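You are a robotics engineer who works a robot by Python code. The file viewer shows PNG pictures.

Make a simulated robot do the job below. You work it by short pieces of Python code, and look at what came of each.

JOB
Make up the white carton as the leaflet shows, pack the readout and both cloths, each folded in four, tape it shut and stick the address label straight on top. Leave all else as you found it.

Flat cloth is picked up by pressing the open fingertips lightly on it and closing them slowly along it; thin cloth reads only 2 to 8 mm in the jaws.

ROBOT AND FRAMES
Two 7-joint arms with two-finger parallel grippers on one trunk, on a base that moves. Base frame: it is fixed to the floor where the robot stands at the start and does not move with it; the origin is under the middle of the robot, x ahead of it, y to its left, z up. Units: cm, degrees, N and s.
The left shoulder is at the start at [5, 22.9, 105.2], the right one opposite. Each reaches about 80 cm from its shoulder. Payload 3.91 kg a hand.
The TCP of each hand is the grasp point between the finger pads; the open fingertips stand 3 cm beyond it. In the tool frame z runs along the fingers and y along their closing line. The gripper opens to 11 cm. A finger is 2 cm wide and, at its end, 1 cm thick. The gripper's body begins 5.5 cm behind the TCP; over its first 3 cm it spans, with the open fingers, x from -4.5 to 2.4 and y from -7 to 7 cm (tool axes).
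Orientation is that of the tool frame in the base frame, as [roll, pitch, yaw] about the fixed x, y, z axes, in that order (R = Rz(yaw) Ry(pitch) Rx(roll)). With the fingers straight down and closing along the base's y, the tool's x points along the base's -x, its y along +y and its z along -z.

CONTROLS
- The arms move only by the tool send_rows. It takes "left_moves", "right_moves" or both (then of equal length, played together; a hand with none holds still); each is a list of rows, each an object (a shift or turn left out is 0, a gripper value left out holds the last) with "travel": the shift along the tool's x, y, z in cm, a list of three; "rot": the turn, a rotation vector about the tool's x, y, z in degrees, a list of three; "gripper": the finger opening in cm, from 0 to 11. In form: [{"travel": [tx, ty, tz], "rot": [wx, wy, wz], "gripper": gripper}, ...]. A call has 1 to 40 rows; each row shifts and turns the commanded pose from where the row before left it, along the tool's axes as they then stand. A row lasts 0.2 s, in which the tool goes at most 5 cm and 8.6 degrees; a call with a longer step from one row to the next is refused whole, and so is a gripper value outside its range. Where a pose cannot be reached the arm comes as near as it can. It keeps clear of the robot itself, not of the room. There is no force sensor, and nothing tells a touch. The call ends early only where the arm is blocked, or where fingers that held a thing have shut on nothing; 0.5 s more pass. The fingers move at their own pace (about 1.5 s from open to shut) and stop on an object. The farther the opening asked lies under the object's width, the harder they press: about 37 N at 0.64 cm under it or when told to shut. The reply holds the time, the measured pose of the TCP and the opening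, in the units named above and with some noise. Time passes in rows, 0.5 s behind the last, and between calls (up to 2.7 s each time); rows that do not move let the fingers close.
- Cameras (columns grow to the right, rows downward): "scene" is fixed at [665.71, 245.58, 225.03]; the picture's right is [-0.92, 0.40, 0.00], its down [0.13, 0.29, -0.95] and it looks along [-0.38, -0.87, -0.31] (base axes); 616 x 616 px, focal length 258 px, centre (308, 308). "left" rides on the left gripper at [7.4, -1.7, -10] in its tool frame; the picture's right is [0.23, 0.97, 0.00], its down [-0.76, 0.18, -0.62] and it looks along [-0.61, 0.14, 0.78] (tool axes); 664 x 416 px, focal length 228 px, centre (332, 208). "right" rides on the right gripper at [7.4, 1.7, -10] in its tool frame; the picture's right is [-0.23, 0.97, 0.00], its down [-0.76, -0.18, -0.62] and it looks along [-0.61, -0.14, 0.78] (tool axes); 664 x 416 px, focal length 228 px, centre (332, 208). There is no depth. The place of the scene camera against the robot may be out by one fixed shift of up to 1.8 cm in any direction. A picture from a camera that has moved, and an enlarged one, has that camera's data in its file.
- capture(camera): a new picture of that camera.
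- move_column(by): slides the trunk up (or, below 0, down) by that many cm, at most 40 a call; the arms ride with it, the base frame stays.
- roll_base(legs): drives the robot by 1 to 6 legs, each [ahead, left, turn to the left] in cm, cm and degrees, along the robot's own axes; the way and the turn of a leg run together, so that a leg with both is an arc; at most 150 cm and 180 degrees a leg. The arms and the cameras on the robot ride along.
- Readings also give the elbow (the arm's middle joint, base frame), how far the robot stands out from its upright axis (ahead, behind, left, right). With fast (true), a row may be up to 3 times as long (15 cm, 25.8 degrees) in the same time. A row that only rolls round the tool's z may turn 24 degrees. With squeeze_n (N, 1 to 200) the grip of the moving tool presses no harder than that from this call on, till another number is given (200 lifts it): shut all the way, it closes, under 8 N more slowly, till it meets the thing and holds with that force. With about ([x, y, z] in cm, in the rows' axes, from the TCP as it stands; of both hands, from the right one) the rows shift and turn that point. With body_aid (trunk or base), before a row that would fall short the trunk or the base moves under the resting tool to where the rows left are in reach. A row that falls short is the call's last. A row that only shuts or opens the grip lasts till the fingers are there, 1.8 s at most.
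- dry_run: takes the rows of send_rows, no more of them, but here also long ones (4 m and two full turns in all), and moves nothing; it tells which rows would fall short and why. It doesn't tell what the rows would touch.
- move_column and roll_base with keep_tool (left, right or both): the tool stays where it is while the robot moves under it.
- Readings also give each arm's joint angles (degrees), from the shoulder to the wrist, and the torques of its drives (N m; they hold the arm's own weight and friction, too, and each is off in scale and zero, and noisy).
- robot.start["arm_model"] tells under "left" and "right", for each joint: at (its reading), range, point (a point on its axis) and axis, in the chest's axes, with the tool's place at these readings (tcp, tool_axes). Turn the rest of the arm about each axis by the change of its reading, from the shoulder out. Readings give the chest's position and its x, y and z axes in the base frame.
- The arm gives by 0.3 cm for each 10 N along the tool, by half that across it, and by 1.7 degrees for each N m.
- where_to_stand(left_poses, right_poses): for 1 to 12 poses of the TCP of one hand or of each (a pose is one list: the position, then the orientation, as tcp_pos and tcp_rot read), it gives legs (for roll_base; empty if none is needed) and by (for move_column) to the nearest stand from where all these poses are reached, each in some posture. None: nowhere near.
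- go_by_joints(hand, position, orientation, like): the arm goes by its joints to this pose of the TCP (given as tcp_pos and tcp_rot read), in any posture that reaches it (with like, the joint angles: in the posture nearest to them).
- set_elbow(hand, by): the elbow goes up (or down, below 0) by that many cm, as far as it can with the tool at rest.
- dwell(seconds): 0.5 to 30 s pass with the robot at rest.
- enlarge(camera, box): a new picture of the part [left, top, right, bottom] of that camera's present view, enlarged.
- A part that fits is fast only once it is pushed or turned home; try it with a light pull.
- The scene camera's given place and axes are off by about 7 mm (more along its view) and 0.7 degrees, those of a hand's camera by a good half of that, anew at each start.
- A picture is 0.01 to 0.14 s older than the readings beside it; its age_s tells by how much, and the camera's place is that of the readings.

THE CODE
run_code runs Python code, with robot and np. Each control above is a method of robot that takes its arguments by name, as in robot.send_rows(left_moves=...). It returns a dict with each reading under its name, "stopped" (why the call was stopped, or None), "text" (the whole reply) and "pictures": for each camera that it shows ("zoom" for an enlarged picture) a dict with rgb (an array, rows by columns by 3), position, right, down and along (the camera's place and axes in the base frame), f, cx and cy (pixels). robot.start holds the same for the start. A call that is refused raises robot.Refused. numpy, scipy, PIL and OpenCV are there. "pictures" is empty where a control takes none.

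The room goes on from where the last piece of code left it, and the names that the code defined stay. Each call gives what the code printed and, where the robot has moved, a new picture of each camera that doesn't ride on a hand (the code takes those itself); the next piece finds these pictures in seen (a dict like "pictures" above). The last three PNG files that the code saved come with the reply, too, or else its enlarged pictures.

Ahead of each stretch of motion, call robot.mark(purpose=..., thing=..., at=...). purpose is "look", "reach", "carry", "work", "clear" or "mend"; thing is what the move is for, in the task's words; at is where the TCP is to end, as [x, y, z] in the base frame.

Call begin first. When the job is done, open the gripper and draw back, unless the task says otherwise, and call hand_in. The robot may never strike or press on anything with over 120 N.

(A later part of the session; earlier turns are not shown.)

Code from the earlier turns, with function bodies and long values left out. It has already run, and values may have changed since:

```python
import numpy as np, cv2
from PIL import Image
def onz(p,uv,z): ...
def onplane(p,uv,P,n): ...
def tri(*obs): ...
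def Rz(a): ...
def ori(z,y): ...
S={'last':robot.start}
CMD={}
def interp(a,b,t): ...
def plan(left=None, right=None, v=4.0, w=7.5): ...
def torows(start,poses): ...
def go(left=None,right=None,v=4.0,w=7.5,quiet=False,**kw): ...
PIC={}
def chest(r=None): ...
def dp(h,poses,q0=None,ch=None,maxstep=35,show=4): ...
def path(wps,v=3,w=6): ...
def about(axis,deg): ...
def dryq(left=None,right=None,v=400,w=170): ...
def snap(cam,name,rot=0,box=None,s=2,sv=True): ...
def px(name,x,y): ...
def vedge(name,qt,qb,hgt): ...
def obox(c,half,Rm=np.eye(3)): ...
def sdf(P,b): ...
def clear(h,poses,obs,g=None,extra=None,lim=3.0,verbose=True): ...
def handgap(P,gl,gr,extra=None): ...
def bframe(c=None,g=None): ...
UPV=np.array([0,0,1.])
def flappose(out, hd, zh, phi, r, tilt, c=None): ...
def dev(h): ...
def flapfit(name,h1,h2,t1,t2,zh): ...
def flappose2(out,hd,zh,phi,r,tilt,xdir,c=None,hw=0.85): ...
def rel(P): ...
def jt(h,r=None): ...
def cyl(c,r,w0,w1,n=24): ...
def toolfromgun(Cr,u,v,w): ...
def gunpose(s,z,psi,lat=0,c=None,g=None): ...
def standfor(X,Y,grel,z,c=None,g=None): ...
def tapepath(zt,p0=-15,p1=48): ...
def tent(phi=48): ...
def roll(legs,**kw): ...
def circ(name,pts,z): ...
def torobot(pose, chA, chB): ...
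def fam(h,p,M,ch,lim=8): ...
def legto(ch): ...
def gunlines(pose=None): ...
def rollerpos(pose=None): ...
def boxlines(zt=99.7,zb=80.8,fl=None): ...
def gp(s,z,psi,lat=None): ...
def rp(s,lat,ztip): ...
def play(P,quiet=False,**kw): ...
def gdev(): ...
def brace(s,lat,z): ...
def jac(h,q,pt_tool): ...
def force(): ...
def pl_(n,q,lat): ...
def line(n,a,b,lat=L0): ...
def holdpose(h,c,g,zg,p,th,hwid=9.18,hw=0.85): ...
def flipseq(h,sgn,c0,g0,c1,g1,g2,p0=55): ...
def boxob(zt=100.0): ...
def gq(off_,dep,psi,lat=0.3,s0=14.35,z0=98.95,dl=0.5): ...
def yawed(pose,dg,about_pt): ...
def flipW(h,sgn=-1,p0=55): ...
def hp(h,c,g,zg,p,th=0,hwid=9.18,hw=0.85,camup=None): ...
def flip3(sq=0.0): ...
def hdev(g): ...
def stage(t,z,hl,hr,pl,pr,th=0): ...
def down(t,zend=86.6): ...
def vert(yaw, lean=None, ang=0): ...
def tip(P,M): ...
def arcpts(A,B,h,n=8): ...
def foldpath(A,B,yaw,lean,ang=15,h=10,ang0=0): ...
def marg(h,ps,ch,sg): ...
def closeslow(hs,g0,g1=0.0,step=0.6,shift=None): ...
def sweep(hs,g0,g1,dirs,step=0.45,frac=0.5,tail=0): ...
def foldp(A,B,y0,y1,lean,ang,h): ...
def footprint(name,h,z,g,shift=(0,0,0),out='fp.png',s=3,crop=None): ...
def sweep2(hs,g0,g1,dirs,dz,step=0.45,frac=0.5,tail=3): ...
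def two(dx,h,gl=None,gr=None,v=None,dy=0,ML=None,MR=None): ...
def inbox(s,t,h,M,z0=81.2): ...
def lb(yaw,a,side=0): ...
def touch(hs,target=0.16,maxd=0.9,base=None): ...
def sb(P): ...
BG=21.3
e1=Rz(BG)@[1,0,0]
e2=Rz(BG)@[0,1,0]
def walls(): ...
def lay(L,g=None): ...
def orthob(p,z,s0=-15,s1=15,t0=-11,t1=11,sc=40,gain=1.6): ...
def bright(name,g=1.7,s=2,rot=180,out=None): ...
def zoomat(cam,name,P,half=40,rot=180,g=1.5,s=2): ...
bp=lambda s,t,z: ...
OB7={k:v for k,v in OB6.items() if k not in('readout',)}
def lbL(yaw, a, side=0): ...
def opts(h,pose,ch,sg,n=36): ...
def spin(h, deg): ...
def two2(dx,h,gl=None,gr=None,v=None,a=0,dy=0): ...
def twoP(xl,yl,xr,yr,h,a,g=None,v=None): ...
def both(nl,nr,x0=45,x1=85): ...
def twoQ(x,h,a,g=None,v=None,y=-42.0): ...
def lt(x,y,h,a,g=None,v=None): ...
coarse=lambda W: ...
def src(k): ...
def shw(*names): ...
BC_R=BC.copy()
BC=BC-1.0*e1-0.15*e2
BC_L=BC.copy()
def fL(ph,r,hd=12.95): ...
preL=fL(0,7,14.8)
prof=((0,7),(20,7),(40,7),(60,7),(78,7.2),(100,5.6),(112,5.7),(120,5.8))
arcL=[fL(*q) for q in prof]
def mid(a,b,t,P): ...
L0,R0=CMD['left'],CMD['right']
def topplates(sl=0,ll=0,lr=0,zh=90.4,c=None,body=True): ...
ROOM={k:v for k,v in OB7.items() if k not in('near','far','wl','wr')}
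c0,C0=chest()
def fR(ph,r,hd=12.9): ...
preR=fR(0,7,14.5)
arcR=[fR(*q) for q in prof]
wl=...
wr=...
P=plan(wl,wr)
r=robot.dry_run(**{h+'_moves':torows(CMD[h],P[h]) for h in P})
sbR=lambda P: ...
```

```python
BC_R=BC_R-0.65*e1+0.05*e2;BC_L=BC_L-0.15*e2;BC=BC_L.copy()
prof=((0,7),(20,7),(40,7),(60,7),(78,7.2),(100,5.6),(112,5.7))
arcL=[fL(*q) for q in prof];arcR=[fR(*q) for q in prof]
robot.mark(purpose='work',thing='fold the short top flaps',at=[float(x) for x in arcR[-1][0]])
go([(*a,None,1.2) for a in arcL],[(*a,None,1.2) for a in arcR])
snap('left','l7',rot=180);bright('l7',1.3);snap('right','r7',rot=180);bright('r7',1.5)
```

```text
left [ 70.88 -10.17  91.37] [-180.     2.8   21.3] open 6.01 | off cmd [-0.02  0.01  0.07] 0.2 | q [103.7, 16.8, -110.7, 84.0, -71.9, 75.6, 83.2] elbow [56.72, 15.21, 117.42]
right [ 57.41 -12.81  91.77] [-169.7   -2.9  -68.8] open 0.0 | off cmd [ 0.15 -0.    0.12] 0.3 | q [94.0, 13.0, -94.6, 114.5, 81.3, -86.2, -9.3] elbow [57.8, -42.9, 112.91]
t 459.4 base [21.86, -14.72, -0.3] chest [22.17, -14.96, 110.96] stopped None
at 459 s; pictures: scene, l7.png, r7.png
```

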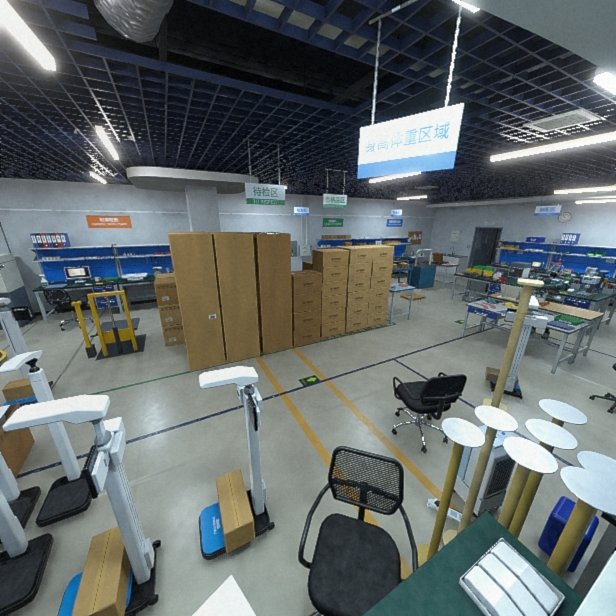

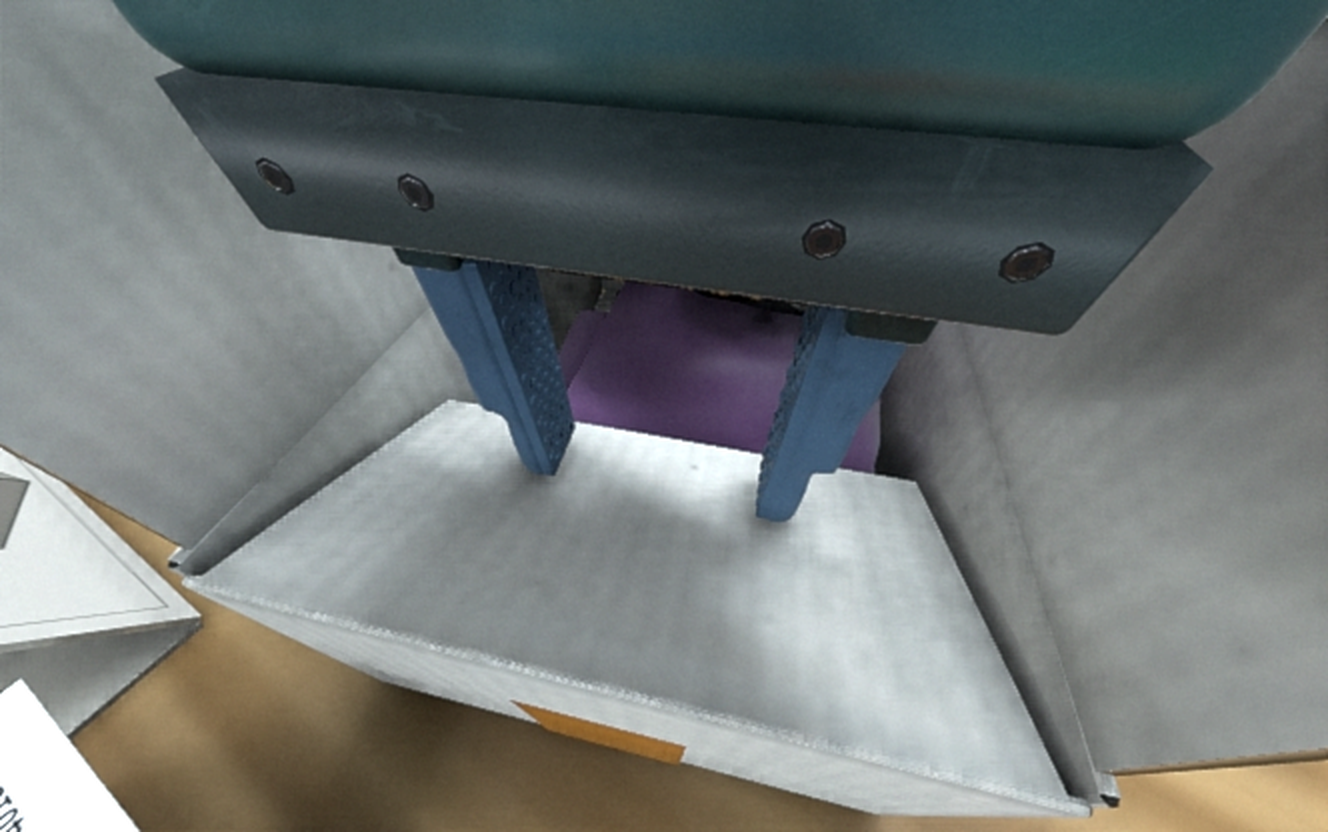

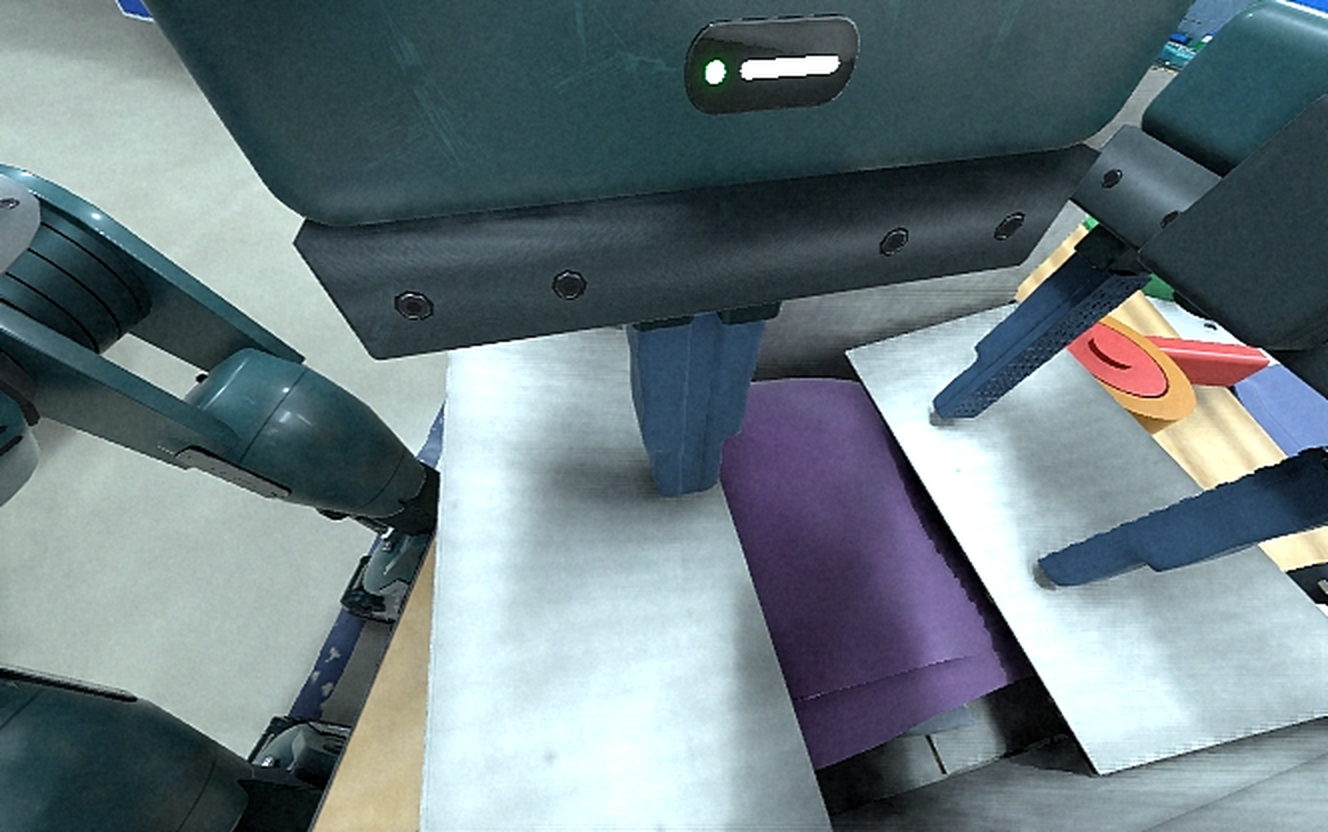

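```python
flapfit('l7',(190,583),(1088,810),(448,401),(917,483),90.3)
print([sb(onz(*px('l7',*q),90.3)) for q in((190,583),(1088,810))])
print('far tip from R',[(sb(x[0]),x[1]) for x in(tri(px('l7',448,401),px('r7',1099,774)),tri(px('l7',917,483),px('r7',845,352)))])
print('near hinge R',[sbR(onz(*px('r7',*q),90.6)) for q in((449,355),(421,830))],'tip',[sbR(onz(*px('r7',*q),87.4)) for q in((722,486),(832,828))],'far tip',[sbR(onz(*px('r7',*q),87.6)) for q in((1099,774),(845,352))])
print(S['last']['left_joint torques'],S['last']['right_joint torques'])
```

```text
l7 hinge [ 80.12 -16.26  90.3 ] [73.57  0.21 90.3 ] w 17.73 len 9.39 angle 111.4 hinge dir 111.7 flap dir -157.6
[array([13.15, -9.02, 90.3 ]), array([13.03,  8.71, 90.3 ])]
far tip from R [(array([ 4.7 , -8.7 , 87.25]), [0.15, 0.15]), (array([ 4.55,  8.55, 87.41]), [0.25, 0.25])]
near hinge R [array([-13.68,   5.76,  90.6 ]), array([-13.6 ,  -5.62,  90.6 ])] tip [array([-4.65,  1.81, 87.4 ]), array([-4.71, -7.97, 87.4 ])] far tip [array([ 3.86, -8.82, 87.6 ]), array([ 4.1 ,  8.36, 87.6 ])]
[8.51, -0.17, 5.33, -0.39, -0.24, -0.17, 0.12] [10.07, 0.0, 3.59, 1.24, 0.17, -0.04, -0.13]
at 459 s; pictures: none, as the robot has not moved
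```

```python
BC_R=BC_R-0.45*e1-0.15*e2;BC_L=BC_L+0.08*e1-0.12*e2;BC=BC_L.copy()
bpR=lambda s,t,z: BC_R+e1*s+e2*t+UPV*z
MH=about(e1,7)@ori([0,0,-1],np.cross([0,0,-1],-e2))
hold0=tip(bpR(0,-3.5,97.3),MH);hold1=tip(bpR(0,-3.5,89.7),MH)
def fLL(ph,r,hd=9.02): return flappose2(e2,hd,90.25,ph,r,45,e1,BC_L)
preL=fLL(0,7.6,11.0)
oL=fL(121,5.8);oR=fR(121,5.8)
uL=fL(100,5.6);uR=fR(100,5.6)
wl=[(*oL,None,1.0),(*uL,None,1.5),(uL[0]+[0,0,6.5]+1.0*e1,uL[1],None,2.5),(bp(8,1,105.5),interp(uL,preL,0.1)[1],0.0),(bp(4,12,105.0),interp(uL,preL,0.75)[1],None),(*preL,None)]
wr=[(*oR,None,1.0),(*uR,None,1.5),(uR[0]+[0,0,6.8]-0.7*e1,uR[1],None,2.5),(bpR(-7.5,-0.5,101.0),interp(uR,hold0,0.4)[1],None),(bpR(-2.5,-3,100.6),interp(uR,hold0,0.9)[1],11.0),(*hold0,None)]
P=plan(wl,wr)
clear('left',P['left'],dict(ROOM,**topplates(None,body=False)),g=6);clear('right',P['right'],dict(ROOM,**topplates(None,c=BC_R,body=False)),g=0)
clear('right',P['right'][6:],dict(**topplates(58,None,None,c=BC_R,body=False)),g=0);clear('left',P['left'][6:],dict(**topplates(58,None,None,body=False)),g=6)
handgap(P,6,11)
arcL=[fLL(*q) for q in((0,7.6),(15,7.6),(30,7.5),(45,7.3),(58,6.6))]
handgap({'left':arcL,'right':[hold1]*5},0,11)
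for ph in(0,30,45,58): clear('right',[hold1],topplates(None,ph,0,c=BC_R,body=False),g=11)
clear('left',arcL,dict(ROOM,body=topplates()['body']),g=0)
dryq(wl+[(*a,None) for a in arcL],wr+[(*hold1,None)])
dp('left',path([CMD['left']]+[w[:2] for w in wl]+arcL),S['last']['left_joint angles'],show=5);print(len(P['left']))
```

```text
left clearance {('body', 'lL'): (1.8, 0), ('body', 'lR'): (1.9, 3), ('finger', 'lL'): (1.5, 13)} of 15
right clearance {('body', 'lL'): (1.7, 0), ('cam', 'lR'): (1.1, 1)} of 15
right clearance {('finger', 'sN'): (1.7, 0), ('finger', 'sF'): (1.8, 8)} of 9
left clearance {('finger', 'sF'): (1.2, 0)} of 9
hand to hand (1.2, 10)
hand to hand (3.8, 4)
right clearance {('body', 'lR'): (1.5, 0), ('cam', 'lR'): (1.9, 0)} of 1
right clearance {('body', 'lR'): (1.5, 0), ('cam', 'lR'): (1.9, 0)} of 1
right clearance {('body', 'lR'): (1.5, 0), ('cam', 'lR'): (1.9, 0)} of 1
right clearance {('body', 'lR'): (1.5, 0), ('cam', 'lR'): (1.9, 0)} of 1
left clearance all > 3 of 5
DRY: every row is in reach
left way found, least margin 11
   0 [ 71. -10.  91.] [ 103.   17. -110.   84.  -73.   76.   83.] [ 57.  15. 117.] 37
   5 [ 72. -10.  99.] [ 110.   17. -107.   80.  -66.   83.   80.] [ 56.  15. 121.] 32
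   10 [ 69.  -5. 105.] [111.  37. -95.  98. -68.  80.  82.] [ 51.  25. 120.] 35
   15 [ 61.   0. 101.] [100.  70. -91. 128. -74.  54.  78.] [ 39.  36. 113.] 16
   20 [62. -7. 98.] [ 85.  57. -84. 127. -92.  48.  92.] [ 46.  33. 110.] 17
   21 [63. -8. 97.] [ 83.  55. -84. 126. -96.  48.  93.] [ 46.  32. 109.] 18
15
at 459 s; pictures: scene
```

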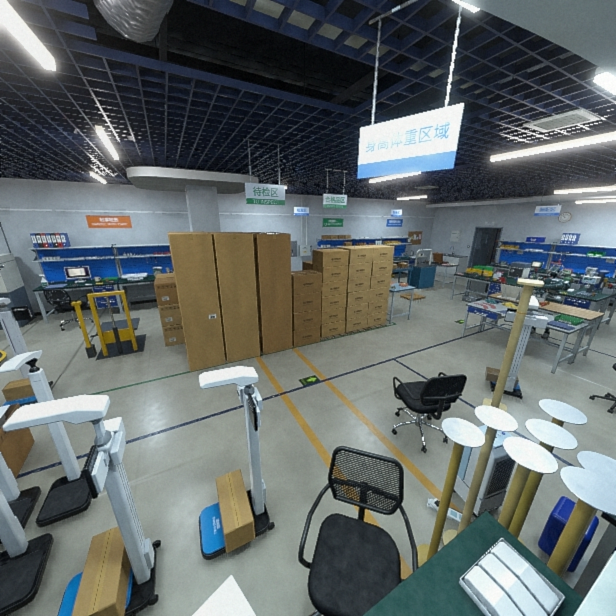

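```python
wl=[(*oL,None,1.0),(*uL,None,1.5),(uL[0]+[0,0,6.5]+1.0*e1,uL[1],0.0,2.5),(bp(8.5,2,105.5),interp(uL,preL,0.12)[1],None),(bp(4,12.5,105.2),interp(uL,preL,0.75)[1],None),(*preL,None)]
wr=[(*oR,None,1.0),(*uR,None,1.5),(uR[0]+[0,0,6.8]-0.7*e1,uR[1],None,2.5),(bpR(-8,0.5,100.8),interp(uR,hold0,0.2)[1],11.0),(bpR(-4.8,-2.5,100.8),interp(uR,hold0,0.7)[1],None),(*hold0,None)]
P=plan(wl,wr)
clear('left',P['left'],dict(ROOM,**topplates(None,body=False)),g=6);clear('right',P['right'],dict(ROOM,**topplates(None,c=BC_R,body=False)),g=0)
clear('right',P['right'][6:],dict(**topplates(58,None,None,c=BC_R,body=False)),g=11)
w=handgap(P,3,11)
if w[0]>2:
    robot.mark(purpose='work',thing='fold the short top flaps',at=[float(x) for x in oR[0]])
    go(wl[:1],wr[:1],quiet=True);print(dev('left'),dev('right'))
    robot.mark(purpose='reach',thing='top flaps of the carton',at=[float(x) for x in hold0[0]])
    go(wl[1:],wr[1:])
    snap('right','r8',rot=180);bright('r8',1.4);snap('left','l8',rot=90,s=1.5)
```

```text
left clearance {('body', 'lL'): (1.8, 0), ('body', 'lR'): (1.9, 3), ('finger', 'lL'): (1.7, 13)} of 15
right clearance {('body', 'lL'): (1.7, 0), ('cam', 'lR'): (1.1, 1)} of 15
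right clearance {('finger', 'sF'): (1.8, 8), ('finger', 'sN'): (1.8, 8)} of 9
hand to hand (3.2, 3)
[-0.06  0.03  0.05] [0.17 0.1  0.03]
left [59.7   0.19 99.24] [135.1  -0.1  21.1] open 0.0 | off cmd [ 0.03 -0.01 -0.13] 0.2 | q [103.5, 73.9, -100.6, 132.8, -75.5, 45.2, 75.2] elbow [37.4, 37.2, 112.99]
right [ 65.89 -16.14 100.16] [179.7   7.  -68.7] open 11.0 | off cmd [ 0.06 -0.05 -0.12] 0.3 | q [95.6, 19.4, -82.4, 93.0, 100.2, -93.7, -36.2] elbow [56.99, -46.19, 114.09]
t 463.5 base [21.87, -14.72, -0.3] chest [22.22, -14.97, 110.9] stopped None
at 463 s; pictures: scene, r8.png, l8.png
```

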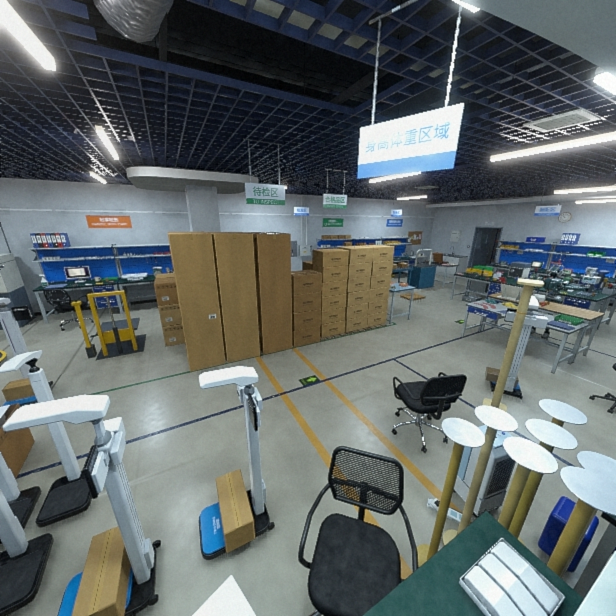

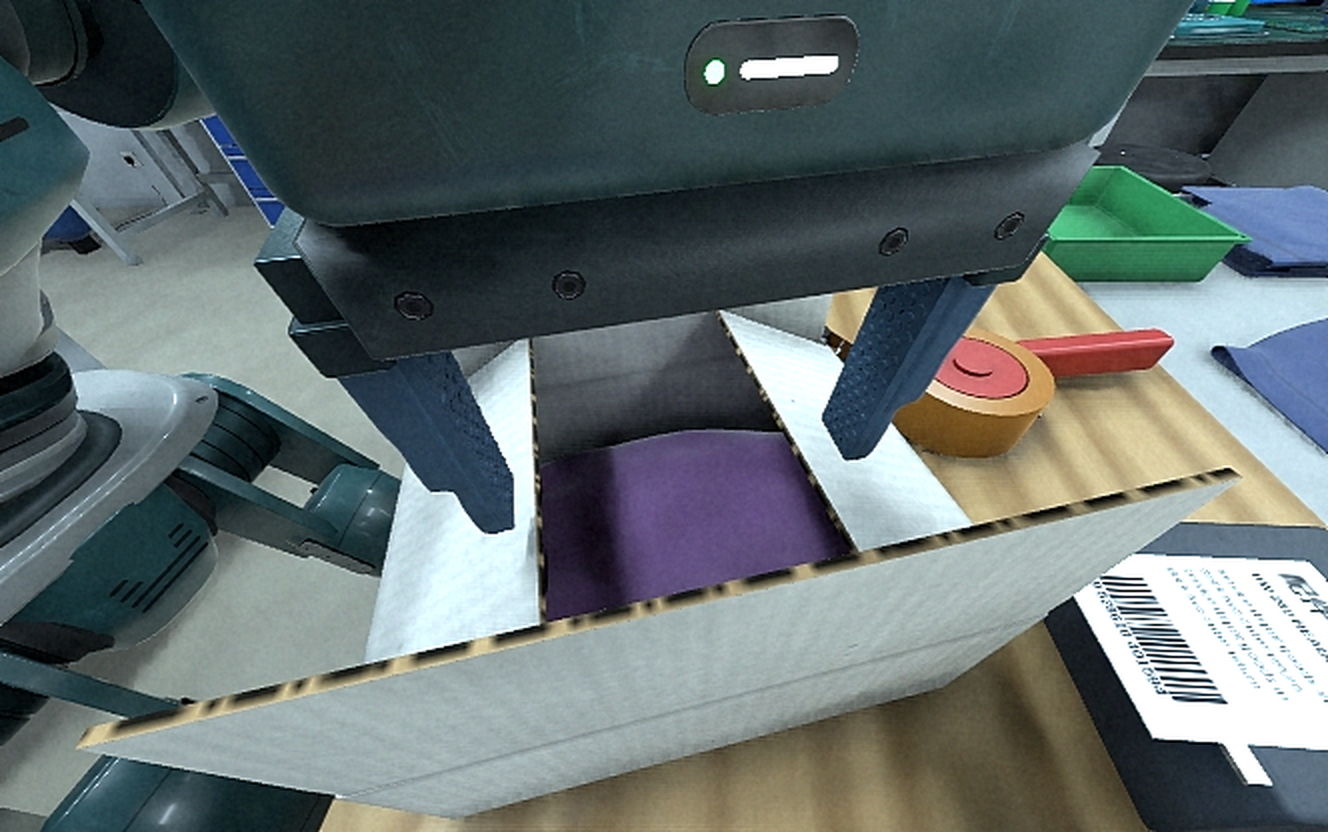

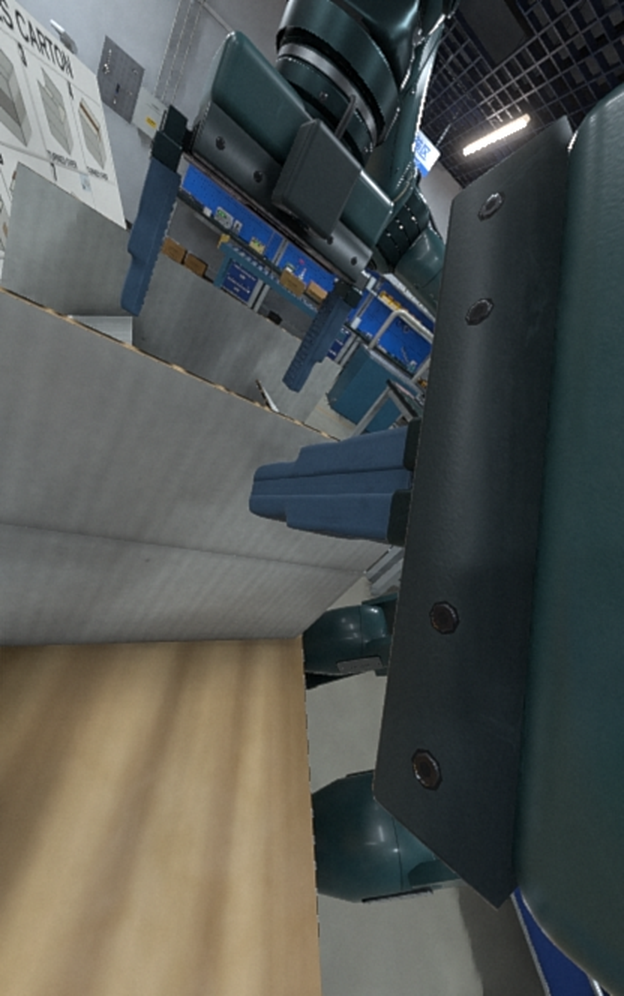

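```python
for z in(94,94.7,95.4): print(z,[sbR(onz(*px('r8',*q),z)) for q in[(531,340),(544,620),(722,313),(855,552)]])
print('long flap top',sbR(onz(*px('r8',80,742),99.6)),sbR(onz(*px('r8',1238,474),99.6)),'hinge',sbR(onz(*px('r8',336,795),90.55)),sbR(onz(*px('r8',1050,614),90.55)))
print('L hinge',sb(onz(*px('l8',0,524),90.25)),sb(onz(*px('l8',366,570),90.25)),'top',sb(onz(*px('l8',0,288),99.3)),sb(onz(*px('l8',338,440),99.3)),'bottom',sb(onz(*px('l8',0,645),80.4)),sb(onz(*px('l8',300,637),80.4)))
```

```text
94 [array([-5.41, 10.31, 94.  ]), array([-5.32, -6.22, 94.  ]), array([ 6.22, 10.11, 94.  ]), array([ 5.89, -6.42, 94.  ])]
94.7 [array([-5.27,  9.25, 94.7 ]), array([-5.19, -6.53, 94.7 ]), array([ 5.83,  9.06, 94.7 ]), array([ 5.52, -6.72, 94.7 ])]
95.4 [array([-5.14,  8.19, 95.4 ]), array([-5.05, -6.84, 95.4 ]), array([ 5.44,  8.01, 95.4 ]), array([ 5.14, -7.02, 95.4 ])]
long flap top [-12.66  -8.93  99.6 ] [13.58 -9.17 99.6 ] hinge [-12.83  -8.76  90.55] [13.83 -9.22 90.55]
L hinge [ 8.5   9.14 90.25] [-13.85   9.1   90.25] top [ 9.58  8.46 99.3 ] [-3.49  8.71 99.3 ] bottom [ 7.45  9.27 80.4 ] [-13.69   9.53  80.4 ]
at 463 s; pictures: none, as the robot has not moved
```

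```python
BC_R=BC_R+0.28*e1
hold1=tip(bpR(0,-3.5,89.7),MH)
arcL=[fLL(*q) for q in((0,7.6),(15,7.6),(30,7.5),(45,7.3),(58,6.6))]
robot.mark(purpose='work',thing='fold the long top flaps',at=[float(x) for x in arcL[-1][0]])
go([(None,None,None)]+[(*q,None,1.0) for q in arcL[:3]],[(*hold1,None,1.3)])
snap('right','r9',rot=180);bright('r9',1.4);snap('left','l9',rot=90,s=1.5)
```

```text
left [61.66 -4.97 98.3 ] [135.2  -0.2  21.2] open 0.0 | off cmd [-0.1   0.18 -0.04] 0.3 | q [104.1, 61.3, -103.9, 129.5, -84.1, 39.8, 87.5] elbow [43.41, 34.19, 114.41]
right [ 66.1  -16.01  92.69] [-179.9    6.6  -68.8] open 11.0 | off cmd [ 0.01 -0.02  0.01] 0.4 | q [89.6, 19.9, -88.2, 94.6, 93.7, -86.3, -36.5] elbow [57.09, -46.49, 110.69]
t 466.2 base [21.87, -14.72, -0.3] chest [22.17, -14.93, 110.86] stopped None
at 466 s; pictures: scene, r9.png, l9.png
```

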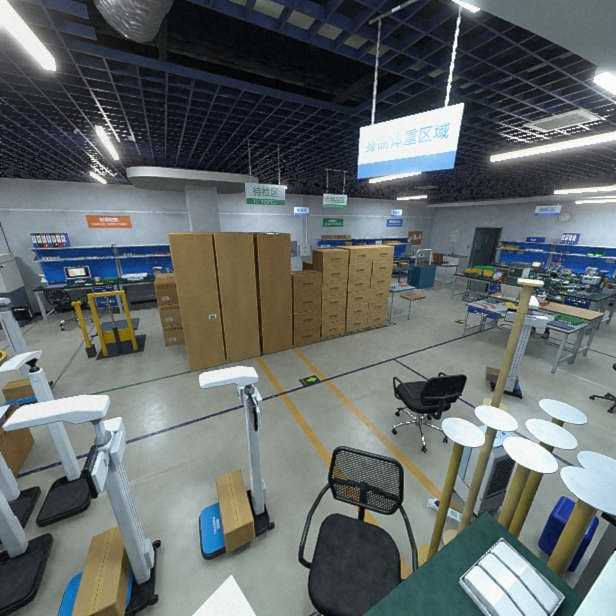

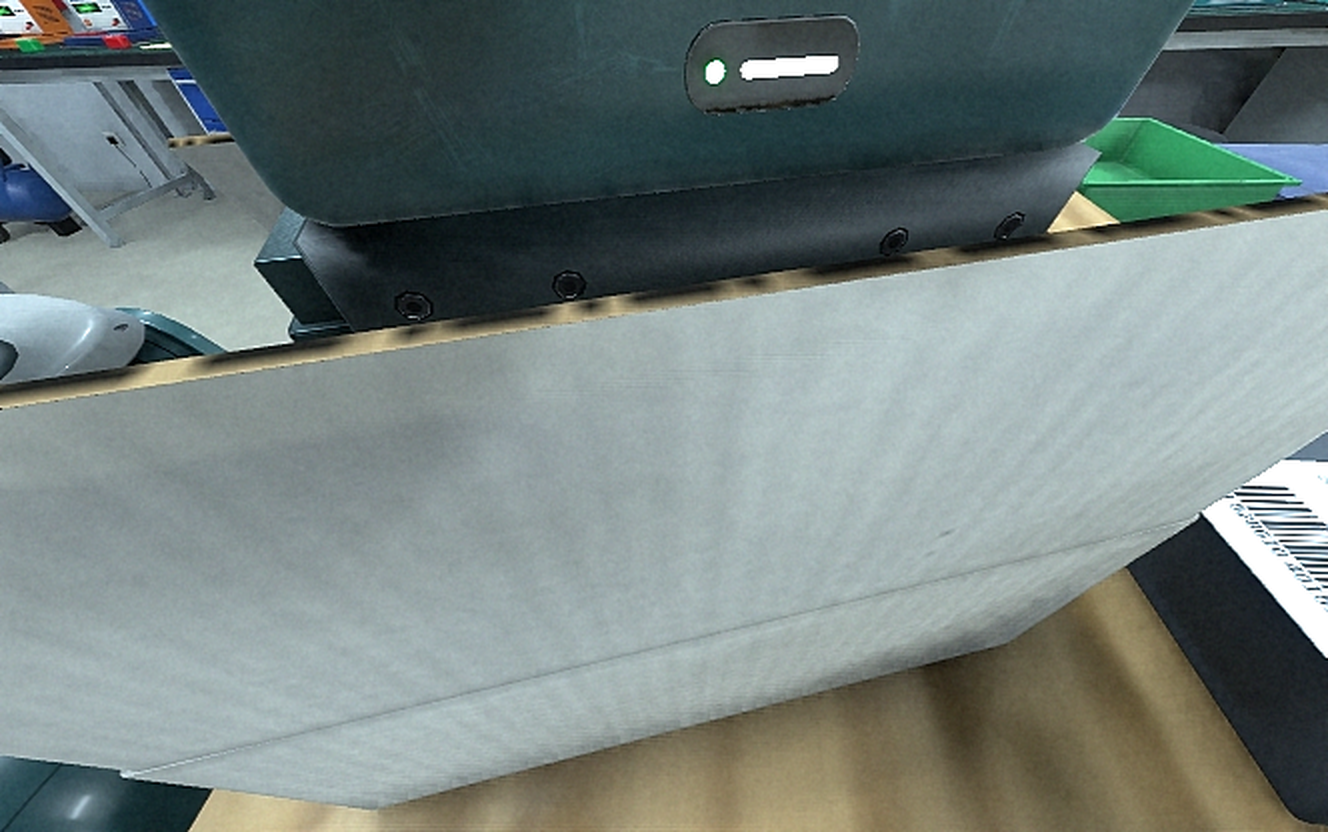

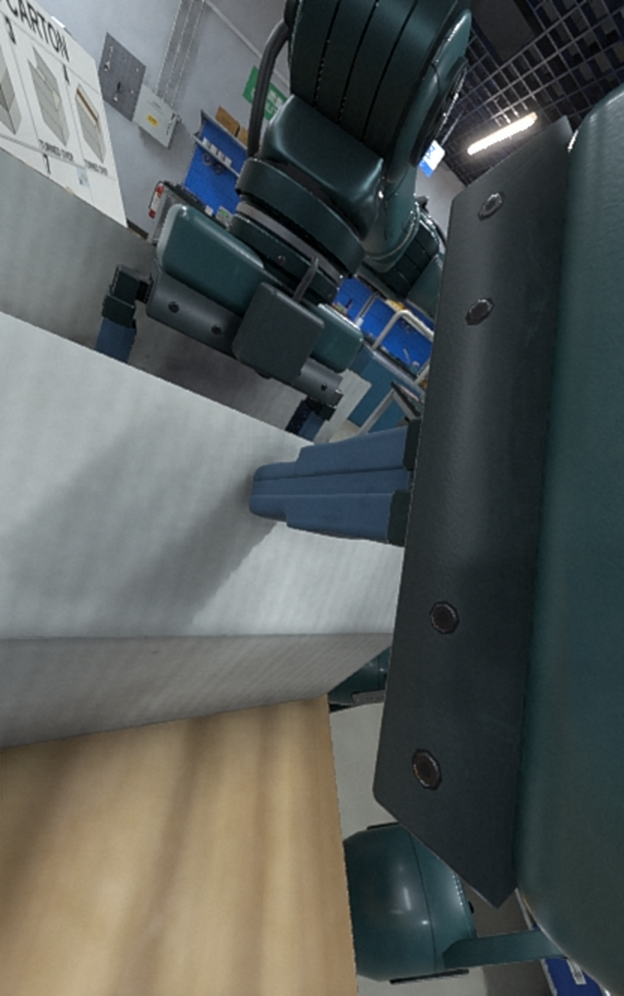

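```python
print('L hinge',sb(onz(*px('l9',0,638),90.25)),sb(onz(*px('l9',392,633),90.25)),'bottom',sb(onz(*px('l9',0,749),80.4)),sb(onz(*px('l9',325,698),80.4)))
print('R hinge',sbR(onz(*px('r9',125,774),90.55)),sbR(onz(*px('r9',1197,517),90.55)),'bottom',sbR(onz(*px('r9',376,809),80.7)),sbR(onz(*px('r9',1012,641),80.7)))
```

```text
L hinge [ 7.44  9.06 90.25] [-11.84   9.39  90.25] bottom [ 6.39  9.24 80.4 ] [-13.5    9.64  80.4 ]
R hinge [-13.04  -9.07  90.55] [13.58 -9.4  90.55] bottom [-12.6   -8.99  80.7 ] [13.48 -9.36 80.7 ]
at 466 s; pictures: none, as the robot has not moved
```

```python
BG=20.6;_,e1,e2=bframe();BC_R=BC_R-0.1*e2+0.1*e1;BC_L=BC_L+0.05*e2;BC=BC_L.copy()
def fRR(ph,r,hd=9.1): return flappose(-e2,hd,90.55,ph,r,40,BC_R)
preR=fRR(0,7.6,11.0);H=CMD['right']
wl=[(*fLL(45,7.3),None,1.0),(*fLL(58,6.6),None,1.0),(*fLL(62,6.2),None),(*fLL(72,4.9),None),(*fLL(86,3.9),None)]
wr=[None,None,(H[0]-0.4*e2+[0,0,2.5],H[1],None,1.3),(H[0]-1.2*e2+[0,0,11.8],H[1],6.0),(bpR(0,-13.2,104.2),interp(H,preR,0.8)[1],None),(*preR,None)]
P=plan(wl,wr);clear('right',P['right'],dict(ROOM,**topplates(None,None,0,c=BC_R,body=False)),g=11);handgap(P,0,11)
arcR=[fRR(*q) for q in((0,7.6),(12,7.5),(24,7.4),(36,7.35),(48,7.2),(60,6.2),(72,5.5),(82,5.3),(90,5.3))]
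handgap({'left':[fLL(86,3.9)]*9,'right':arcR},0,6)
clear('left',[w[:2] for w in wl],dict(ROOM,body=topplates()['body']),g=0)
P2=plan(coarse(wl),coarse(wr)+[(*q,None) for q in arcR],400,170)
r=robot.dry_run(**{h+'_moves':torows(CMD[h],P2[h]) for h in P2});print(r['text'])
if 'every row' in r['text']:
    play(P)
    snap('right','r10',rot=180);bright('r10',1.4);snap('left','l10',rot=90,s=1.5)
```

```text
right clearance {('body', 'lR'): (1.5, 4), ('cam', 'lR'): (1.9, 4), ('finger', 'lR'): (1.7, 11)} of 16
hand to hand (3.8, 4)
hand to hand (6.2, 8)
left clearance {('finger', 'body'): (0.2, 4)} of 5
every row is in reach
left [62.49 -6.7  93.75] [133.9  -0.3  20.2] open 0.0 | off cmd [ 0.14 -0.26  0.36] 1.2 | q [97.1, 57.2, -106.7, 126.9, -93.2, 33.0, 89.3] elbow [45.52, 33.0, 112.69]
right [ 69.71 -25.52  99.73] [-180.    40.2  -69.4] open 5.96 | off cmd [ 0.02 -0.12 -0.08] 0.2 | q [79.4, 39.6, -68.3, 87.2, 117.0, -86.0, -62.2] elbow [52.0, -56.21, 107.09]
t 469.8 base [21.87, -14.72, -0.3] chest [22.17, -15.02, 110.99] stopped None
at 470 s; pictures: scene, r10.png, l10.png
```

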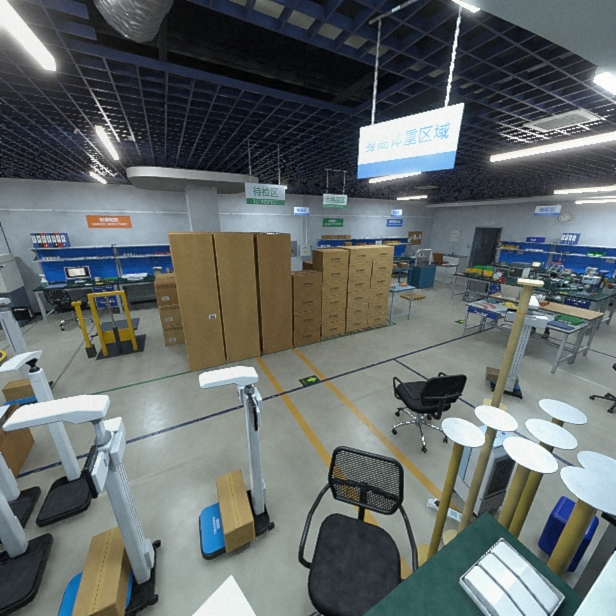

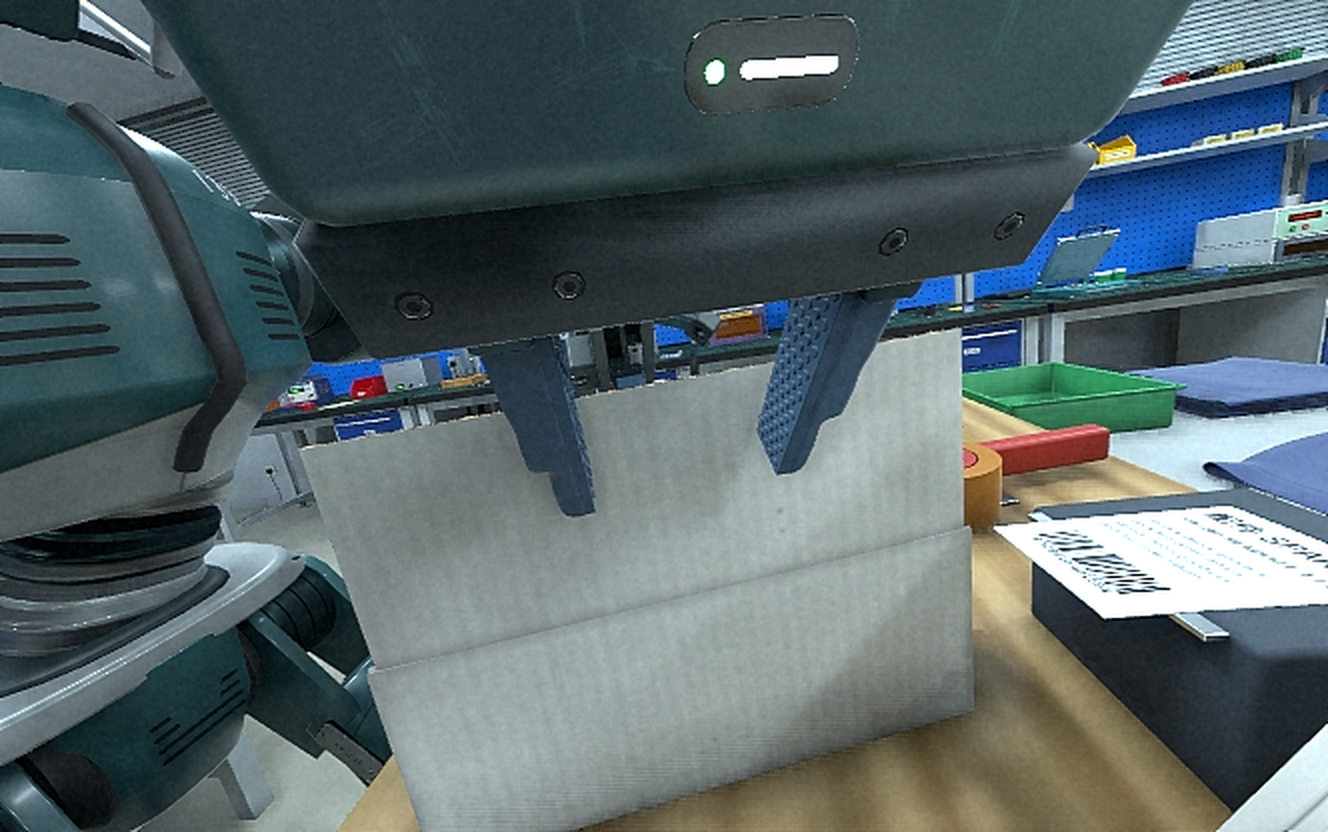

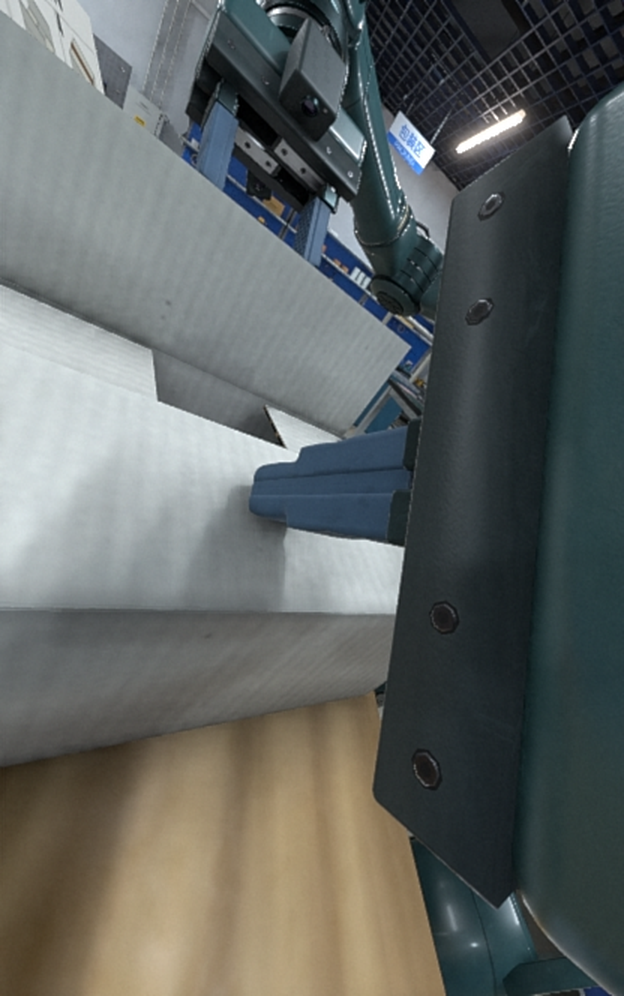

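```python
print([sbR(x) for x in vedge('r10',(302,448),(374,672),9.05)],[sbR(x) for x in vedge('r10',(962,330),(966,526),9.05)])
print('hinge',sbR(onz(*px('r10',370,672),90.55)),sbR(onz(*px('r10',970,527),90.55)),'bottom',sbR(onz(*px('r10',590,828),80.7)),sbR(onz(*px('r10',974,709),80.7)))
print('L hinge',sb(onz(*px('l10',0,610),90.3)),sb(onz(*px('l10',392,614),90.3)),'bottom',sb(onz(*px('l10',0,767),80.4)),sb(onz(*px('l10',372,692),80.4)))
for n,a,b in(('near-right',px('r10',1105,618),px('l6',403,516)),('near-left',px('r10',994,527),px('l6',515,588))): print(n,tri(a,b))
print('R only',tri(px('r10',1105,618),px('r8',1153,738)))
```

```text
[array([-12.55,  -9.52,  99.9 ]), array([-12.54,  -9.51,  90.85])] [array([ 13.28,  -9.45, 100.2 ]), array([13.36, -9.52, 91.15])]
hinge [-12.98  -9.    90.55] [14.27 -8.77 90.55] bottom [-5.98 -9.56 80.7 ] [13.88 -9.4  80.7 ]
L hinge [ 7.63  8.81 90.3 ] [-5.69  8.86 90.3 ] bottom [ 6.57  8.9  80.4 ] [-13.66   8.95  80.4 ]
near-right (array([ 84.28, -19.38,  88.3 ]), [0.25, 0.25])
near-left (array([ 83.74, -11.89,  88.56]), [0.24, 0.24])
R only (array([ 84.51, -19.22,  88.04]), [0.21, 0.21])
at 470 s; pictures: none, as the robot has not moved
```

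```python
BC_R=BC_R+0.35*e1-0.35*e2;BC_L=BC_L-0.3*e2;BC=BC_L.copy()
def fRR(ph,r,hd=9.05): return flappose(-e2,hd,90.7,ph,r,40,BC_R)
arcR=[fRR(*q) for q in((0,7.6),(12,7.5),(24,7.4),(36,7.35),(48,7.2),(60,6.2),(72,5.5),(82,5.3),(90,5.3))]
go(None,[(*q,None,1.0) for q in arcR])
snap('right','r11',rot=180);bright('r11',1.2);snap('left','l11',rot=90,s=1.5)
```

```text
left [62.38 -6.41 93.58] [134.6  -0.1  20.4] open 0.0 | off cmd [0.03 0.03 0.19] 0.5 | q [97.3, 57.4, -106.9, 127.0, -92.9, 33.7, 89.3] elbow [45.4, 33.1, 112.7]
right [ 67.02 -17.02  94.11] [-179.2   40.6  -68.7] open 5.98 | off cmd [0.03 0.23 0.32] 0.9 | q [75.7, 32.4, -74.6, 92.5, 110.7, -73.2, -55.9] elbow [53.81, -52.8, 104.69]
t 473.3 base [21.87, -14.72, -0.3] chest [22.14, -14.93, 110.93] stopped None
at 473 s; pictures: scene, r11.png, l11.png
```

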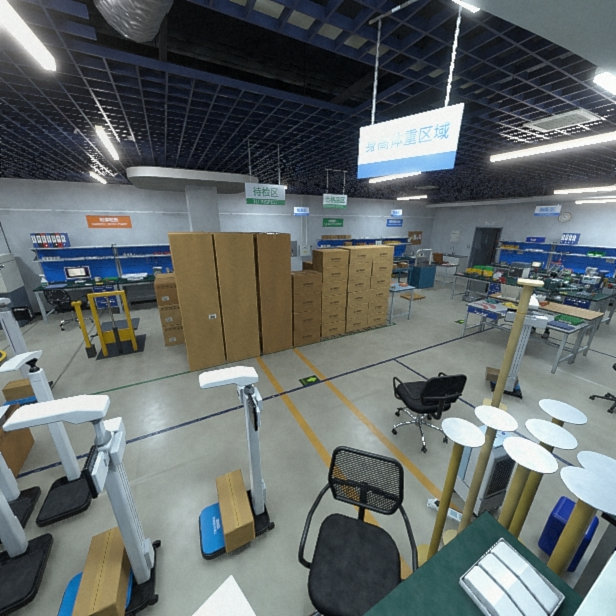

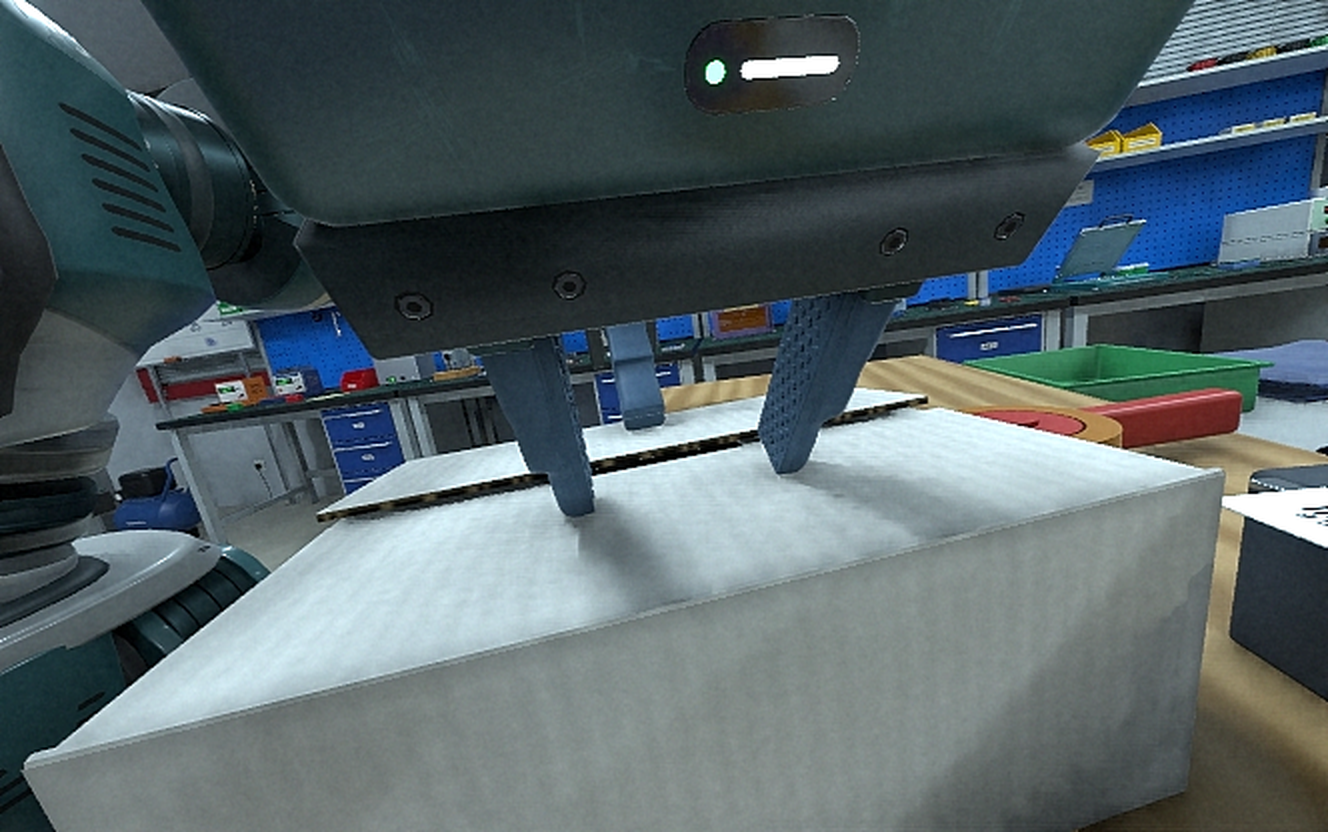

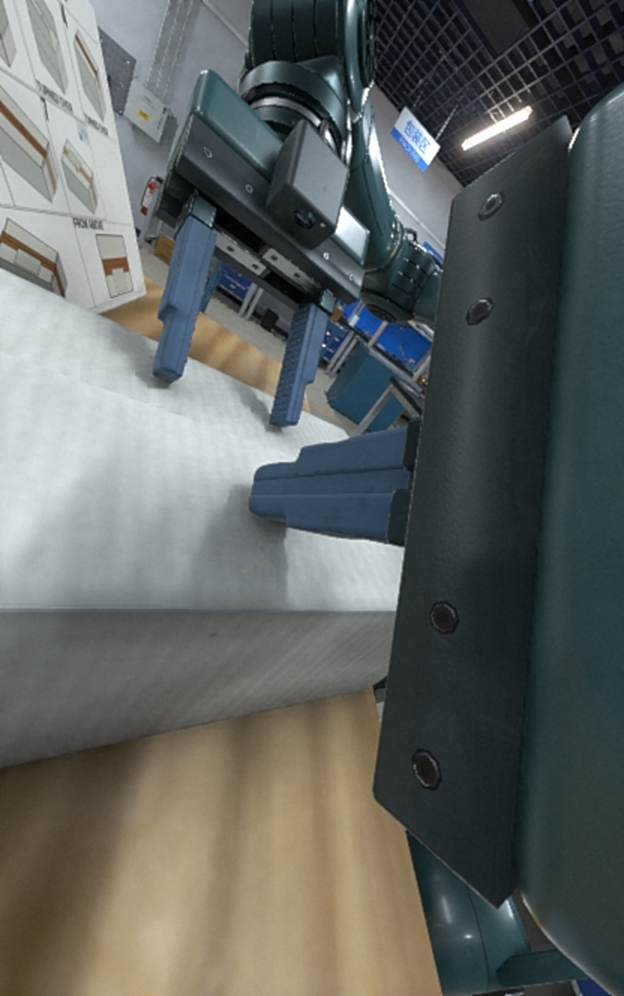

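```python
def tile(names,out,rots=None,w=664):
    ims=[]
    for i,n in enumerate(names):
        im=Image.fromarray(PIC[n]['rgb'].astype(np.uint8)).rotate((rots or [0]*9)[i]);im=im.resize((w,int(im.height*w/im.width)));ims.append(im)
    h=max(i.height for i in ims);o=Image.new('RGB',(2*w,h*((len(ims)+1)//2)))
    for i,im in enumerate(ims): o.paste(im,((i%2)*w,(i//2)*h))
    o.save(out)
tile(['L35','L39','L42','L43'],'t1.png')
tile(['R56y','R58y','R60y','R61y'],'t2.png')
tile(['R41','R42','R44','R49z','R50z','R51z'],'t3.png',[0,0,180,180,180,180])
```

```text
at 473 s; pictures: t1.png, t2.png, t3.png
```

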